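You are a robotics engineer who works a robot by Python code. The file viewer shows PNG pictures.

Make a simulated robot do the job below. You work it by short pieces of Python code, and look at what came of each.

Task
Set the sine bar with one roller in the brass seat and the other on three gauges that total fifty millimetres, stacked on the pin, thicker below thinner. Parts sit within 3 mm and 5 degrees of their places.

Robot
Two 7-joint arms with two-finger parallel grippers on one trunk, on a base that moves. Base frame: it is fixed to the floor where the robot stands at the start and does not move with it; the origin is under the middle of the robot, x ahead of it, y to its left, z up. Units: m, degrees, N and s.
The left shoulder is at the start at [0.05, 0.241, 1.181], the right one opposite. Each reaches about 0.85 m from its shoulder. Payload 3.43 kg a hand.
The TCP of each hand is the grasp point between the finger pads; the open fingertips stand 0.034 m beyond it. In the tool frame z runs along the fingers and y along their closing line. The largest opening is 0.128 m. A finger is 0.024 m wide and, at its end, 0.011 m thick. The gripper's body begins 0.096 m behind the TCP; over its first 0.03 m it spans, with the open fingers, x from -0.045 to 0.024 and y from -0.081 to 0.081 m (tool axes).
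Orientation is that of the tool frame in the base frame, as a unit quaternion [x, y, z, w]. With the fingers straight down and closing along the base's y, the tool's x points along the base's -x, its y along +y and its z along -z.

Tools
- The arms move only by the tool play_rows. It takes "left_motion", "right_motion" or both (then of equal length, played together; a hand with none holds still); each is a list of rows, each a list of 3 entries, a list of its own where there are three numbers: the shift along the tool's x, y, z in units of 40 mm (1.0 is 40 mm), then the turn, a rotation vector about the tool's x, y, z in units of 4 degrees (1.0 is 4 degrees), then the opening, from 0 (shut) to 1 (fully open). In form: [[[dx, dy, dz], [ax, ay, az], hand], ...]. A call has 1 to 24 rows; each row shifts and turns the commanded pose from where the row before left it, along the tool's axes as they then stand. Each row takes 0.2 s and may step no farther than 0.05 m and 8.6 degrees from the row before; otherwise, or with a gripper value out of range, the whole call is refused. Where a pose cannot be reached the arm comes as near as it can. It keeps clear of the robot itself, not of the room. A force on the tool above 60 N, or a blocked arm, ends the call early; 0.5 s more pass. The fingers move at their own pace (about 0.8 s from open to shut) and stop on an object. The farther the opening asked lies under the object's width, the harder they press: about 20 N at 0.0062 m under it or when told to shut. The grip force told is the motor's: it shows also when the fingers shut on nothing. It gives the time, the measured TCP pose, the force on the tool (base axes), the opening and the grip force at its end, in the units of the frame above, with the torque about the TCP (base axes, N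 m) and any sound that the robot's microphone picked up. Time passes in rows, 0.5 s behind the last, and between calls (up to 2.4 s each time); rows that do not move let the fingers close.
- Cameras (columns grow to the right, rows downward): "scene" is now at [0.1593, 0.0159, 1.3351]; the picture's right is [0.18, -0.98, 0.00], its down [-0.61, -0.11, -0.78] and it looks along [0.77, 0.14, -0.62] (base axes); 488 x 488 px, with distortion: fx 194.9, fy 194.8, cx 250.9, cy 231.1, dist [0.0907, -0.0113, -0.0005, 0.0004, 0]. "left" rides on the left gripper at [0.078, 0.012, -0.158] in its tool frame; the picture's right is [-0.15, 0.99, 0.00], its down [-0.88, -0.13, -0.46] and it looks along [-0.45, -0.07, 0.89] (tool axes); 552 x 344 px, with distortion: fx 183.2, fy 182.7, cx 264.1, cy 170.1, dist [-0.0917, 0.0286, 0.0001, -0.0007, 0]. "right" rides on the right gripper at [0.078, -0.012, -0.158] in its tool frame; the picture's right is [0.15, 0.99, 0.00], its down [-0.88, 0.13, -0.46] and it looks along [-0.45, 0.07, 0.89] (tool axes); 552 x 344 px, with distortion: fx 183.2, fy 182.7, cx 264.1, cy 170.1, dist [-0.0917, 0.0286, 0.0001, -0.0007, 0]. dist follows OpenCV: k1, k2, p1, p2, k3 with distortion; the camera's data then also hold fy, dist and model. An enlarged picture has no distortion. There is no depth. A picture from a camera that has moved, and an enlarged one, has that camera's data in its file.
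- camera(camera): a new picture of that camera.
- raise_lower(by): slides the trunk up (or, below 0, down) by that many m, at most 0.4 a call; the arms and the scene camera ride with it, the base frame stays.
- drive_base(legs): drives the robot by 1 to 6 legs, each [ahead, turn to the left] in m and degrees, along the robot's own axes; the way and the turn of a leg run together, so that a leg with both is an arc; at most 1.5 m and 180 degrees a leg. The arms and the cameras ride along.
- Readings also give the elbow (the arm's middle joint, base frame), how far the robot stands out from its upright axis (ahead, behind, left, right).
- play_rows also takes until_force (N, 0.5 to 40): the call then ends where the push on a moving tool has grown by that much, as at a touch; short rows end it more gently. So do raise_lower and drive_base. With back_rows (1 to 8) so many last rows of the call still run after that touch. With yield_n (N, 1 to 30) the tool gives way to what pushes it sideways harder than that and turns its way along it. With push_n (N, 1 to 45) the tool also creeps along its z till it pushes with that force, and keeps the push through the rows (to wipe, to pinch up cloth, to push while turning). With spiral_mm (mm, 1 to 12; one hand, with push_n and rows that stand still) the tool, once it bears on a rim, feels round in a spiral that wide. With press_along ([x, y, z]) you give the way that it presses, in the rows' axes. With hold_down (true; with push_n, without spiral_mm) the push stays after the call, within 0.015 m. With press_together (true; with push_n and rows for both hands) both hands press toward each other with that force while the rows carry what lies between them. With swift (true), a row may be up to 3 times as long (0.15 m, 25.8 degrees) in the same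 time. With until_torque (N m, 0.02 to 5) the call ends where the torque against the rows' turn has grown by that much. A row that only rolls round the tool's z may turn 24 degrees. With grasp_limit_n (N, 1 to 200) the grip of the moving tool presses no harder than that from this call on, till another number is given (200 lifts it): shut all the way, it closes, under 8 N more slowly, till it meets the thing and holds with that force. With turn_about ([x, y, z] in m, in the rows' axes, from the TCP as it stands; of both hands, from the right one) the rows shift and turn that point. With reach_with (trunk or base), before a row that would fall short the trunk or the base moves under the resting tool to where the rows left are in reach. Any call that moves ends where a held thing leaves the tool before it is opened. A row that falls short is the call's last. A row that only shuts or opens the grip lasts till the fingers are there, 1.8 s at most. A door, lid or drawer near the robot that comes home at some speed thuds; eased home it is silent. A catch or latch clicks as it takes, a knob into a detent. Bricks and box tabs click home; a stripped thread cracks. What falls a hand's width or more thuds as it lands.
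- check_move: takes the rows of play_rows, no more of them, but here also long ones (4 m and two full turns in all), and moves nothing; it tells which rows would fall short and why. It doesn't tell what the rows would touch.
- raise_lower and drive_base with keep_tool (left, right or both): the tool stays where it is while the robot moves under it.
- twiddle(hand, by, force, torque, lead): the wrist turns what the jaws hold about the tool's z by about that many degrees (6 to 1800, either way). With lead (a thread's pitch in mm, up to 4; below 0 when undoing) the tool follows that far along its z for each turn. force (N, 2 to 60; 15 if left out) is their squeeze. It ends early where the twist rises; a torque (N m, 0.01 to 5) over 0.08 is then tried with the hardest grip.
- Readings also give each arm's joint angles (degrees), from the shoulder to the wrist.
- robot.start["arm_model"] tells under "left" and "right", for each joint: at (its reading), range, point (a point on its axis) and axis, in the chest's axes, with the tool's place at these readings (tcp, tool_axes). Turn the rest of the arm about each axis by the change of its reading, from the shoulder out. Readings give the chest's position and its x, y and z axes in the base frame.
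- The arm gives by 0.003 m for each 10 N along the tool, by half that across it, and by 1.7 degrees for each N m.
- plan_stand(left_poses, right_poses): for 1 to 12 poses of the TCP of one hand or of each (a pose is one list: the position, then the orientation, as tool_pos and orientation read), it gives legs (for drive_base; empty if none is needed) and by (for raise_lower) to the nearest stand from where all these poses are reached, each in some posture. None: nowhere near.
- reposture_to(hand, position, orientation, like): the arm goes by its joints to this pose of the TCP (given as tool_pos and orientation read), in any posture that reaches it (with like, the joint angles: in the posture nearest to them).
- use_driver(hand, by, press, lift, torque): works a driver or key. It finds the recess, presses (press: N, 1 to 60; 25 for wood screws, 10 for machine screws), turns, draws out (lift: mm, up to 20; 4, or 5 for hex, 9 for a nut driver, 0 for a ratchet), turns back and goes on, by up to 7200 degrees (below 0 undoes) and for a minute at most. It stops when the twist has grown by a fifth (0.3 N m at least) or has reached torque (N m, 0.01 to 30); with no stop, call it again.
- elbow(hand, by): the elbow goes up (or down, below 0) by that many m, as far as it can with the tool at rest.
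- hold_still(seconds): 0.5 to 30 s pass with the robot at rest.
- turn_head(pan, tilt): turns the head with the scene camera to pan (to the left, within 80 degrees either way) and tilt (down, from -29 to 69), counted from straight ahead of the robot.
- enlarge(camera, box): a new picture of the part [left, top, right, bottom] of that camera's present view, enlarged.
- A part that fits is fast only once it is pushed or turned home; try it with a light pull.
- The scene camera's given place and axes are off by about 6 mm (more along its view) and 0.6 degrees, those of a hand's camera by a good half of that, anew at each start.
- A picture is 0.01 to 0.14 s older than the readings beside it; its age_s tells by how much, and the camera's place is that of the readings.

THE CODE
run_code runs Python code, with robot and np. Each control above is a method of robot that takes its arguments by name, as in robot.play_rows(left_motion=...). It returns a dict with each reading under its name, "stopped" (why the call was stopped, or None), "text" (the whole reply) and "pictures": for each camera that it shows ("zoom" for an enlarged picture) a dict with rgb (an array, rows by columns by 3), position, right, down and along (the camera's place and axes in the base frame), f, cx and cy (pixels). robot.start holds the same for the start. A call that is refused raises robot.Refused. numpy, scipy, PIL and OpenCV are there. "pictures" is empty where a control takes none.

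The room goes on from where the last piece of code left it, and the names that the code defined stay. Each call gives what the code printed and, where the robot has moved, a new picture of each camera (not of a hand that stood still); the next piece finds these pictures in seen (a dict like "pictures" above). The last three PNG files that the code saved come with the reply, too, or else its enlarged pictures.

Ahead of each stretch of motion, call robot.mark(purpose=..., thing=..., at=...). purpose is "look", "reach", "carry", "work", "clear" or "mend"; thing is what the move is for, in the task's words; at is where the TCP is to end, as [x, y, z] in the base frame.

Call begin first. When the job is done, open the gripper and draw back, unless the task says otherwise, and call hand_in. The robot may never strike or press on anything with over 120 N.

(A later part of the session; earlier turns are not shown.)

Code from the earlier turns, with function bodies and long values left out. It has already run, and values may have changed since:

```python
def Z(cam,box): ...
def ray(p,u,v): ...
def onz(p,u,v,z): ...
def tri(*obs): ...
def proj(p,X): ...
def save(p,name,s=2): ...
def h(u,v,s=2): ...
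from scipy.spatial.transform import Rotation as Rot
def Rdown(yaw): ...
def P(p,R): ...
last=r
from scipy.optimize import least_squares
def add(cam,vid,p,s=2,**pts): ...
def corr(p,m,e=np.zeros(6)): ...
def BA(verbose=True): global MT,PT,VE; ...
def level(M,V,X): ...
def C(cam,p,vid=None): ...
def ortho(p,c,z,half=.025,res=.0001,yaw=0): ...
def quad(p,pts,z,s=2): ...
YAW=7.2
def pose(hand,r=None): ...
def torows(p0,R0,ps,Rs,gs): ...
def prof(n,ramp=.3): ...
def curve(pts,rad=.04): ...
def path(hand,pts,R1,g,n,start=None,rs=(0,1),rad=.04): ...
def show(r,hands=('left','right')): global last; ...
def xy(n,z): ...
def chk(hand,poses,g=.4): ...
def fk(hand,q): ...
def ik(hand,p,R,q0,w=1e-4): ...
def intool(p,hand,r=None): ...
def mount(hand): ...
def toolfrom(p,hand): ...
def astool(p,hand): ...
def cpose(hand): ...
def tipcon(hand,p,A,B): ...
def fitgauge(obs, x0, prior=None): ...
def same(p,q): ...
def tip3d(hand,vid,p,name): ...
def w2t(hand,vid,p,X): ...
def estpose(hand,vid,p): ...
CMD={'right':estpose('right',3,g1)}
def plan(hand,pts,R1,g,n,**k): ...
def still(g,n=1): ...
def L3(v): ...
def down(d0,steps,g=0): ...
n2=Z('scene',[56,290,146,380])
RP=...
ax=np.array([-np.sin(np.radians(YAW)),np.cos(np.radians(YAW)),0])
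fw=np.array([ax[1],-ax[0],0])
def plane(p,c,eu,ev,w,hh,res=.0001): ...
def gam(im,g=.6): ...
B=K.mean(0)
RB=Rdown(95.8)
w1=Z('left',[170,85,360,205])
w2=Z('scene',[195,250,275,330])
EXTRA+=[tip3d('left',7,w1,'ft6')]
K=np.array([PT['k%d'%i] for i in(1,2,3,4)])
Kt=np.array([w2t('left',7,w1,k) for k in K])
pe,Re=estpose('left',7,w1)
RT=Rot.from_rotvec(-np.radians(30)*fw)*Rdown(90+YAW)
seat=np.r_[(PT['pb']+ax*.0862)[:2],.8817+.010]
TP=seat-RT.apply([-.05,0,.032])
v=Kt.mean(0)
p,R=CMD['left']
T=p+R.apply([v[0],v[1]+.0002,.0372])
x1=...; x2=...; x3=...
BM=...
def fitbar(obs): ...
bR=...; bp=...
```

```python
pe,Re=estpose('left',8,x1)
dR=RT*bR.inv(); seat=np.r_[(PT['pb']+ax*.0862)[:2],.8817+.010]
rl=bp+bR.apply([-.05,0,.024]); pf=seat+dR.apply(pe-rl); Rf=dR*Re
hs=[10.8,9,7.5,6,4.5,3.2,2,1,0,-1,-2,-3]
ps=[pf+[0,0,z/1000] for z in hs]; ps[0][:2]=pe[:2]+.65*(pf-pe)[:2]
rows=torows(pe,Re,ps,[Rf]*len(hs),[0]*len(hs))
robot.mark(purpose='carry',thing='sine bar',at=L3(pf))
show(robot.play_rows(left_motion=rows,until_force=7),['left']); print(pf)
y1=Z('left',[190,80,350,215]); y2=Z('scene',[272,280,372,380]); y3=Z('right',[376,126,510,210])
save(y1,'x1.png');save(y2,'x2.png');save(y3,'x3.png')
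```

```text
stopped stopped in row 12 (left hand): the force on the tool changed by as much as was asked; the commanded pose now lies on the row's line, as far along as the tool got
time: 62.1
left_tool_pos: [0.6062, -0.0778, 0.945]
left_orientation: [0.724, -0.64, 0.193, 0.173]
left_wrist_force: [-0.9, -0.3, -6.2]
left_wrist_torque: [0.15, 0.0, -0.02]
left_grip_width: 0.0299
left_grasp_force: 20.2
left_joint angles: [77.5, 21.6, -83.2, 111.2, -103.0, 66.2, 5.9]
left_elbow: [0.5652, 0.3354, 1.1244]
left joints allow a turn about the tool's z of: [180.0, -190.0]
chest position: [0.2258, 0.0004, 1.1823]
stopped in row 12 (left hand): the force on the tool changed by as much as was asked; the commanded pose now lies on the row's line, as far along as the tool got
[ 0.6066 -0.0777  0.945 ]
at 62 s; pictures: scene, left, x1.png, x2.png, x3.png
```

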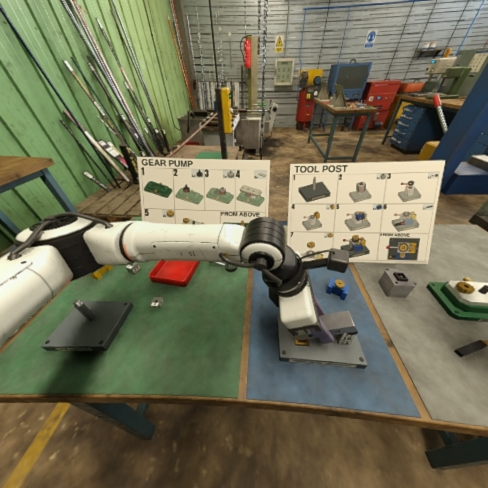

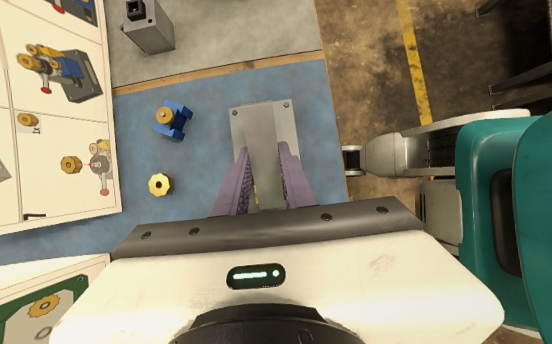

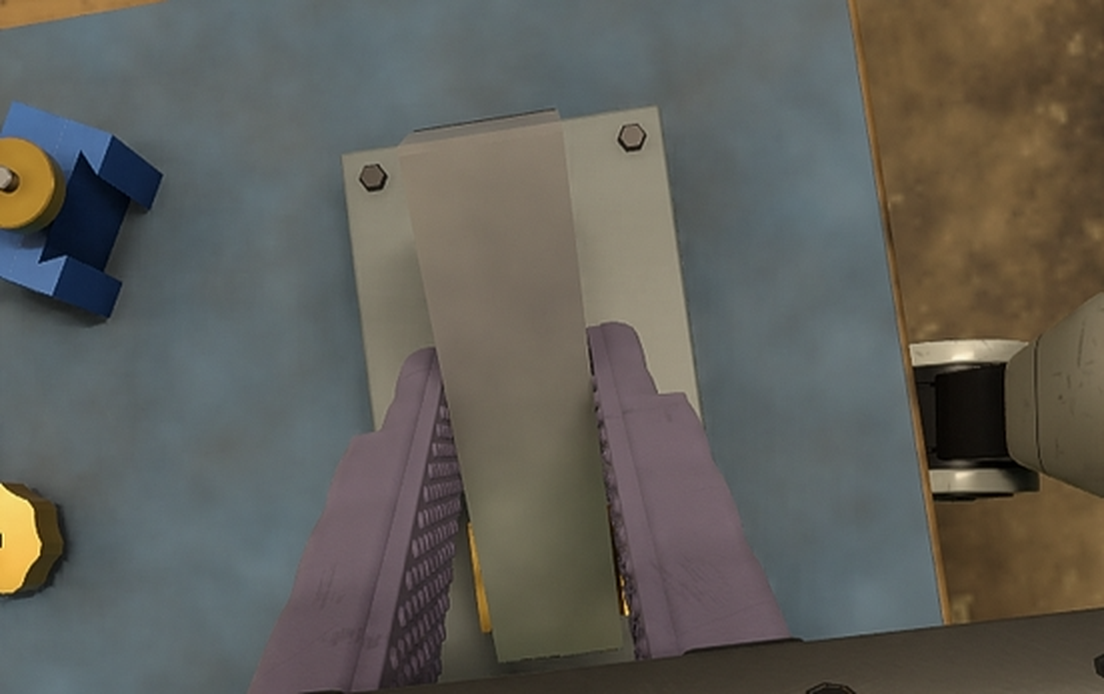

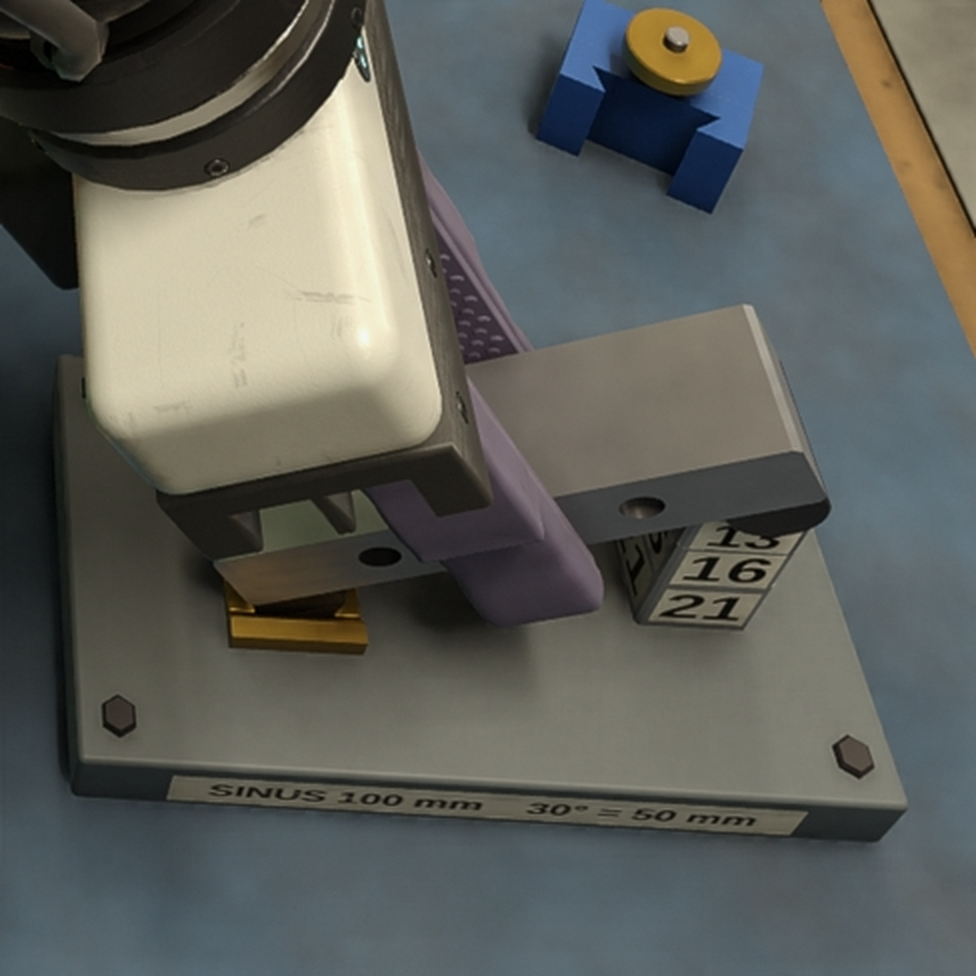

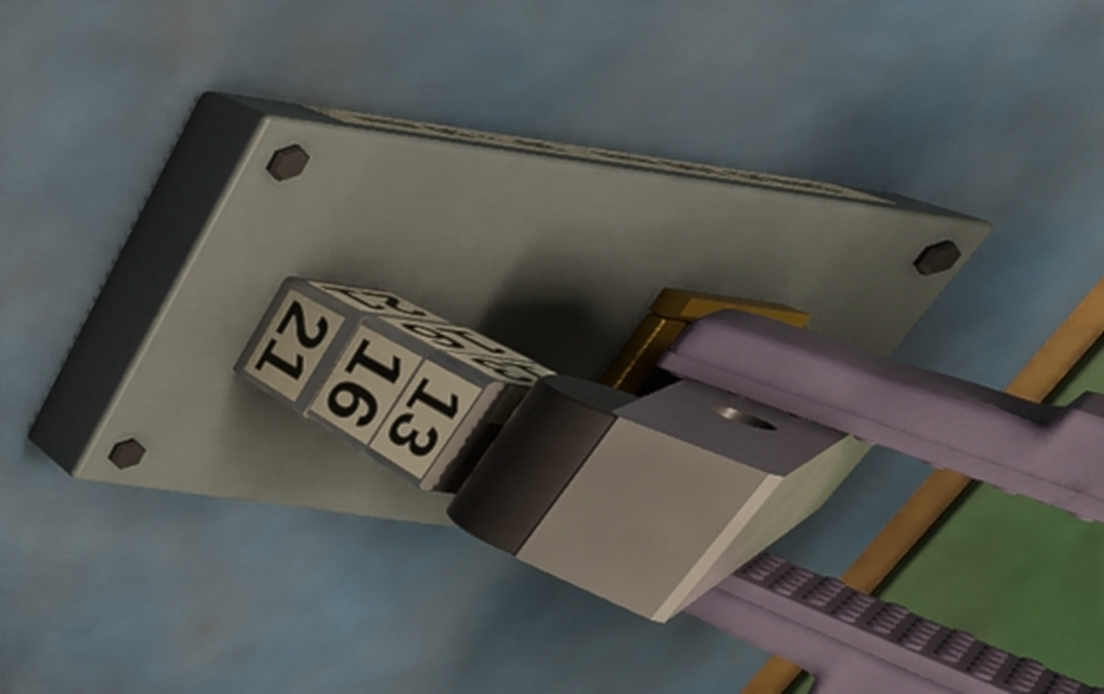

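```python
add('left',9,y1,b3=(632,137),b4=(373,177),n2=(399,158),n3=(562,134))
add('scene',4,same(y2,x2),n2=(742,305),n3=(794,451),nh=(642,508))
add('right',8,y3,b2=(940,258),b3=(290,162),b4=(128,454),n2=(665,623),n3=(785,476),nh=(745,418))
BA(False)
bp,bR=fitbar([(C('left',y1,9),dict(k2=(399,158),k3=(562,134),k1=(499,662),k4=(624,648))),(C('scene',y2,4),dict(k2=(742,305),k3=(794,451),h3=(642,508),h1=(379,556))),(C('right',y3,8),dict(k2=(665,623),k3=(785,476),h3=(745,418)))])
```

```text
cam shift [-0.2  0.1  0. ]
rms 0.4709950784231586 worst [('left', 1, 's3', array([-0.4, -2. ])), ('left', 1, 's1', array([0.1, 1.6])), ('right', 1, 'pin', array([ 1.6, -0.6]))]
rms 0.2875813348328421 rot err about fw,ax,z [ 0.1051  0.0507 -0.2047]
seat off fw,ax,z [0.1191 0.5879 0.9349]
stack off fw,ax,z [-0.1462  0.0943  0.7761]
at 62 s; pictures: none, as the robot has not moved
```

```python
pe,Re=estpose('left',9,y1); CMD['left']=(pe,Re)
T=pe+[0,0,-.0016]-ax*.0002
robot.mark(purpose='carry',thing='sine bar',at=L3(T))
show(robot.play_rows(left_motion=plan('left',[T],Re,0,2)),['left'])
g=.06/.128; E=np.array([.57,.12,1.08])
robot.mark(purpose='clear',thing='sine bar',at=L3(E))
if last['stopped'] is None:
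    show(robot.play_rows(left_motion=still(g)+plan('left',[T-Re.apply([0,0,.10]),E],RP,g,11,rs=(.25,1))),['left'])
    z1=Z('scene',[272,285,372,385]); z2=Z('right',[376,126,510,210]); save(z1,'z1.png'); save(z2,'z2.png')
```

```text
left len 0.002 max step 0.8 mm 0.0 deg
stopped None
time: 62.7
left_tool_pos: [0.6062, -0.0778, 0.945]
left_orientation: [0.724, -0.64, 0.193, 0.172]
left_wrist_force: [0.5, -0.1, -1.2]
left_wrist_torque: [0.23, -0.02, 0.03]
left_grip_width: 0.0299
left_grasp_force: 19.3
left_joint angles: [77.5, 21.6, -83.3, 111.2, -103.1, 66.2, 6.0]
left_elbow: [0.5652, 0.3354, 1.1244]
left joints allow a turn about the tool's z of: [180.0, -200.0]
chest position: [0.2256, 0.0004, 1.1824]
left len 0.255 max step 32.1 mm 5.1 deg
stopped None
time: 66.8
left_tool_pos: [0.569, 0.1182, 1.0794]
left_orientation: [0.751, -0.661, 0.002, 0.0]
left_wrist_force: [-0.1, -0.3, 0.1]
left_wrist_torque: [0.0, -0.01, -0.01]
left_grip_width: 0.0597
left_grasp_force: 0.0
left_joint angles: [104.0, 36.5, -78.7, 119.1, -70.4, 101.0, 3.0]
left_elbow: [0.5281, 0.408, 1.2505]
left joints allow a turn about the tool's z of: [180.0, -210.0]
chest position: [0.2256, 0.0004, 1.1826]
at 67 s; pictures: scene, left, z1.png, z2.png
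```

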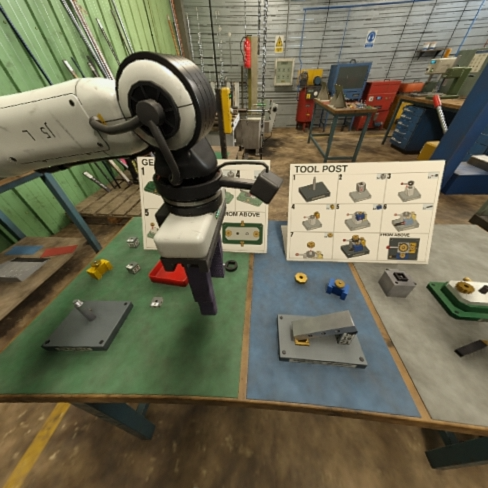

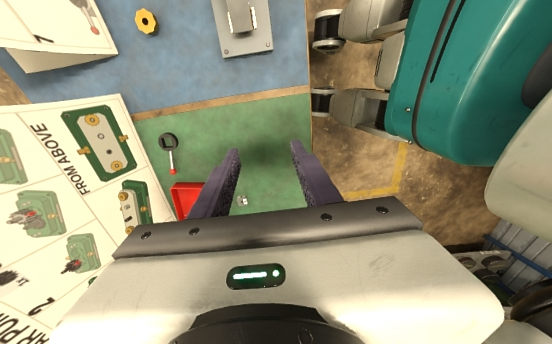

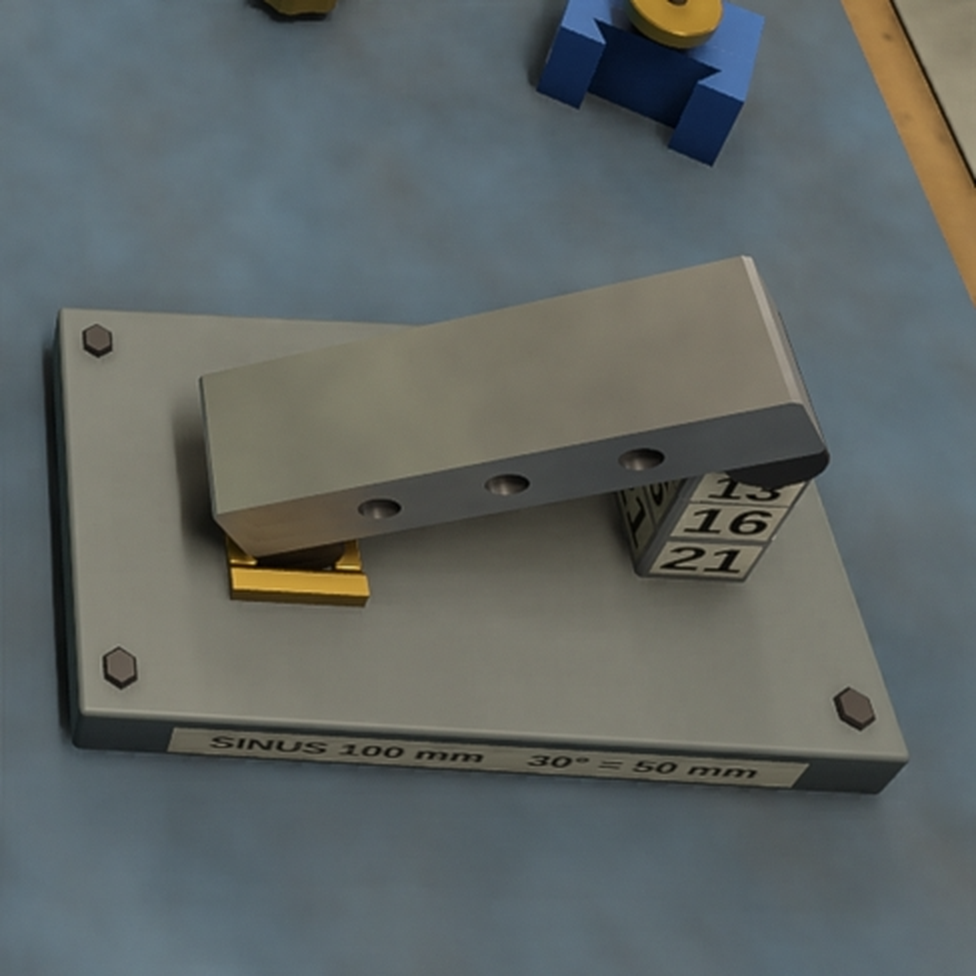

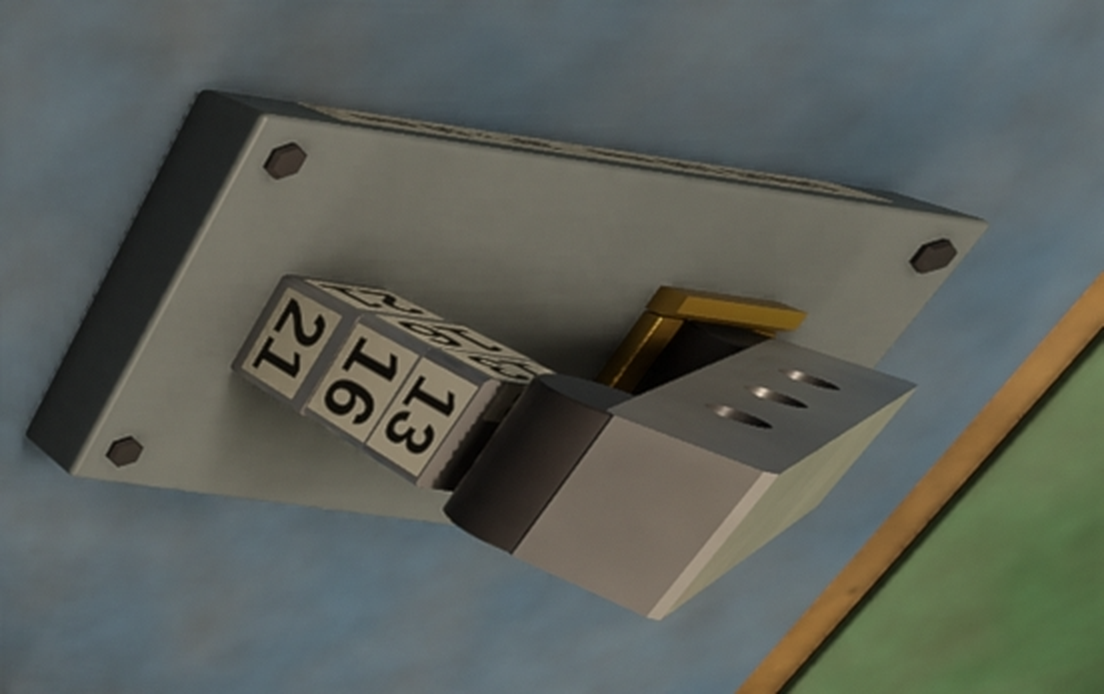

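```python
add('scene',5,z1,b1=(97,339),b2=(120,667),b3=(855,708))
add('right',9,z2,b2=(936,256),b3=(287,161),b4=(125,451))
BA(False)
bp,bR=fitbar([(C('scene',z1,5),dict(k1=(203,376),k2=(742,257),k3=(793,403),k4=(218,513),h3=(641,460),h2=(507,485),h1=(379,508))),(C('right',z2,9),dict(k2=(660,620),k3=(780,473),k4=(916,385),h3=(740,416),h2=(779,397),h1=(813,380)))])
print('tilt',np.degrees(np.arcsin(bR.apply([1,0,0])[2])))
z3=Z('left',[195,0,295,62]); save(z3,'z3.png')
```

```text
rms 0.46860057545441924 worst [('left', 1, 's3', array([-0.4, -2. ])), ('left', 1, 's1', array([0.1, 1.6])), ('right', 1, 'pin', array([ 1.6, -0.6]))]
rms 0.6384550065589352 rot err about fw,ax,z [-0.1089  0.4399 -0.4628]
seat off fw,ax,z [-0.0392  0.4199  0.6539]
stack off fw,ax,z [-0.3539  0.1138  0.8196]
tilt 30.109687293108024
at 67 s; pictures: z3.png
```

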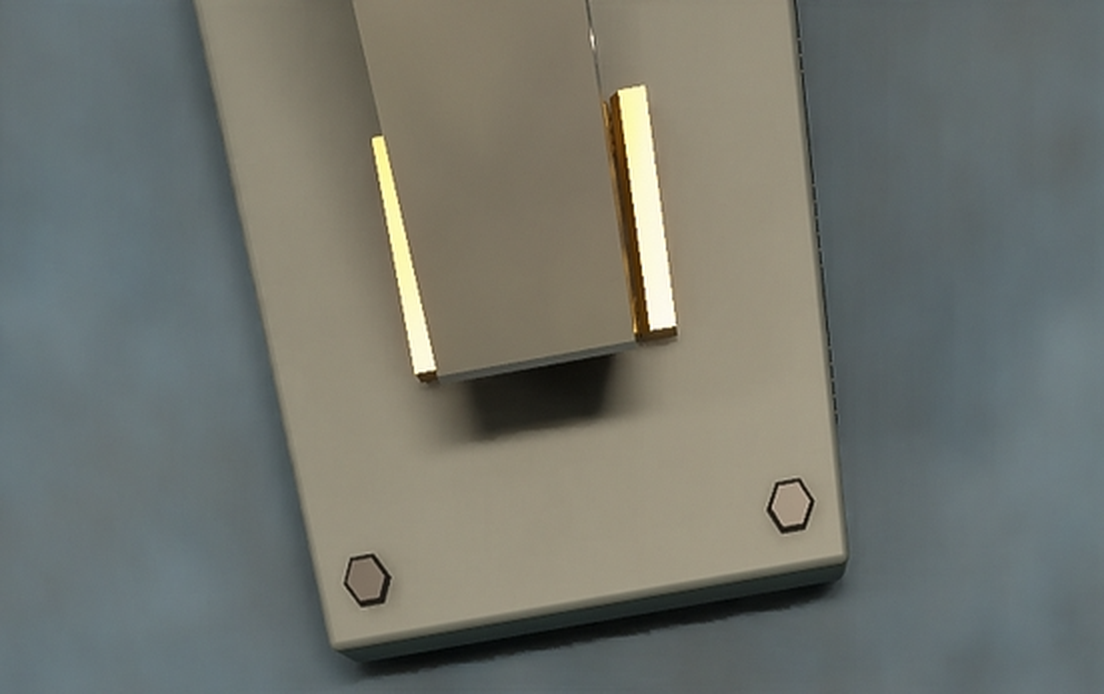

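Request:
hand_in()

```text
Handed in.
```

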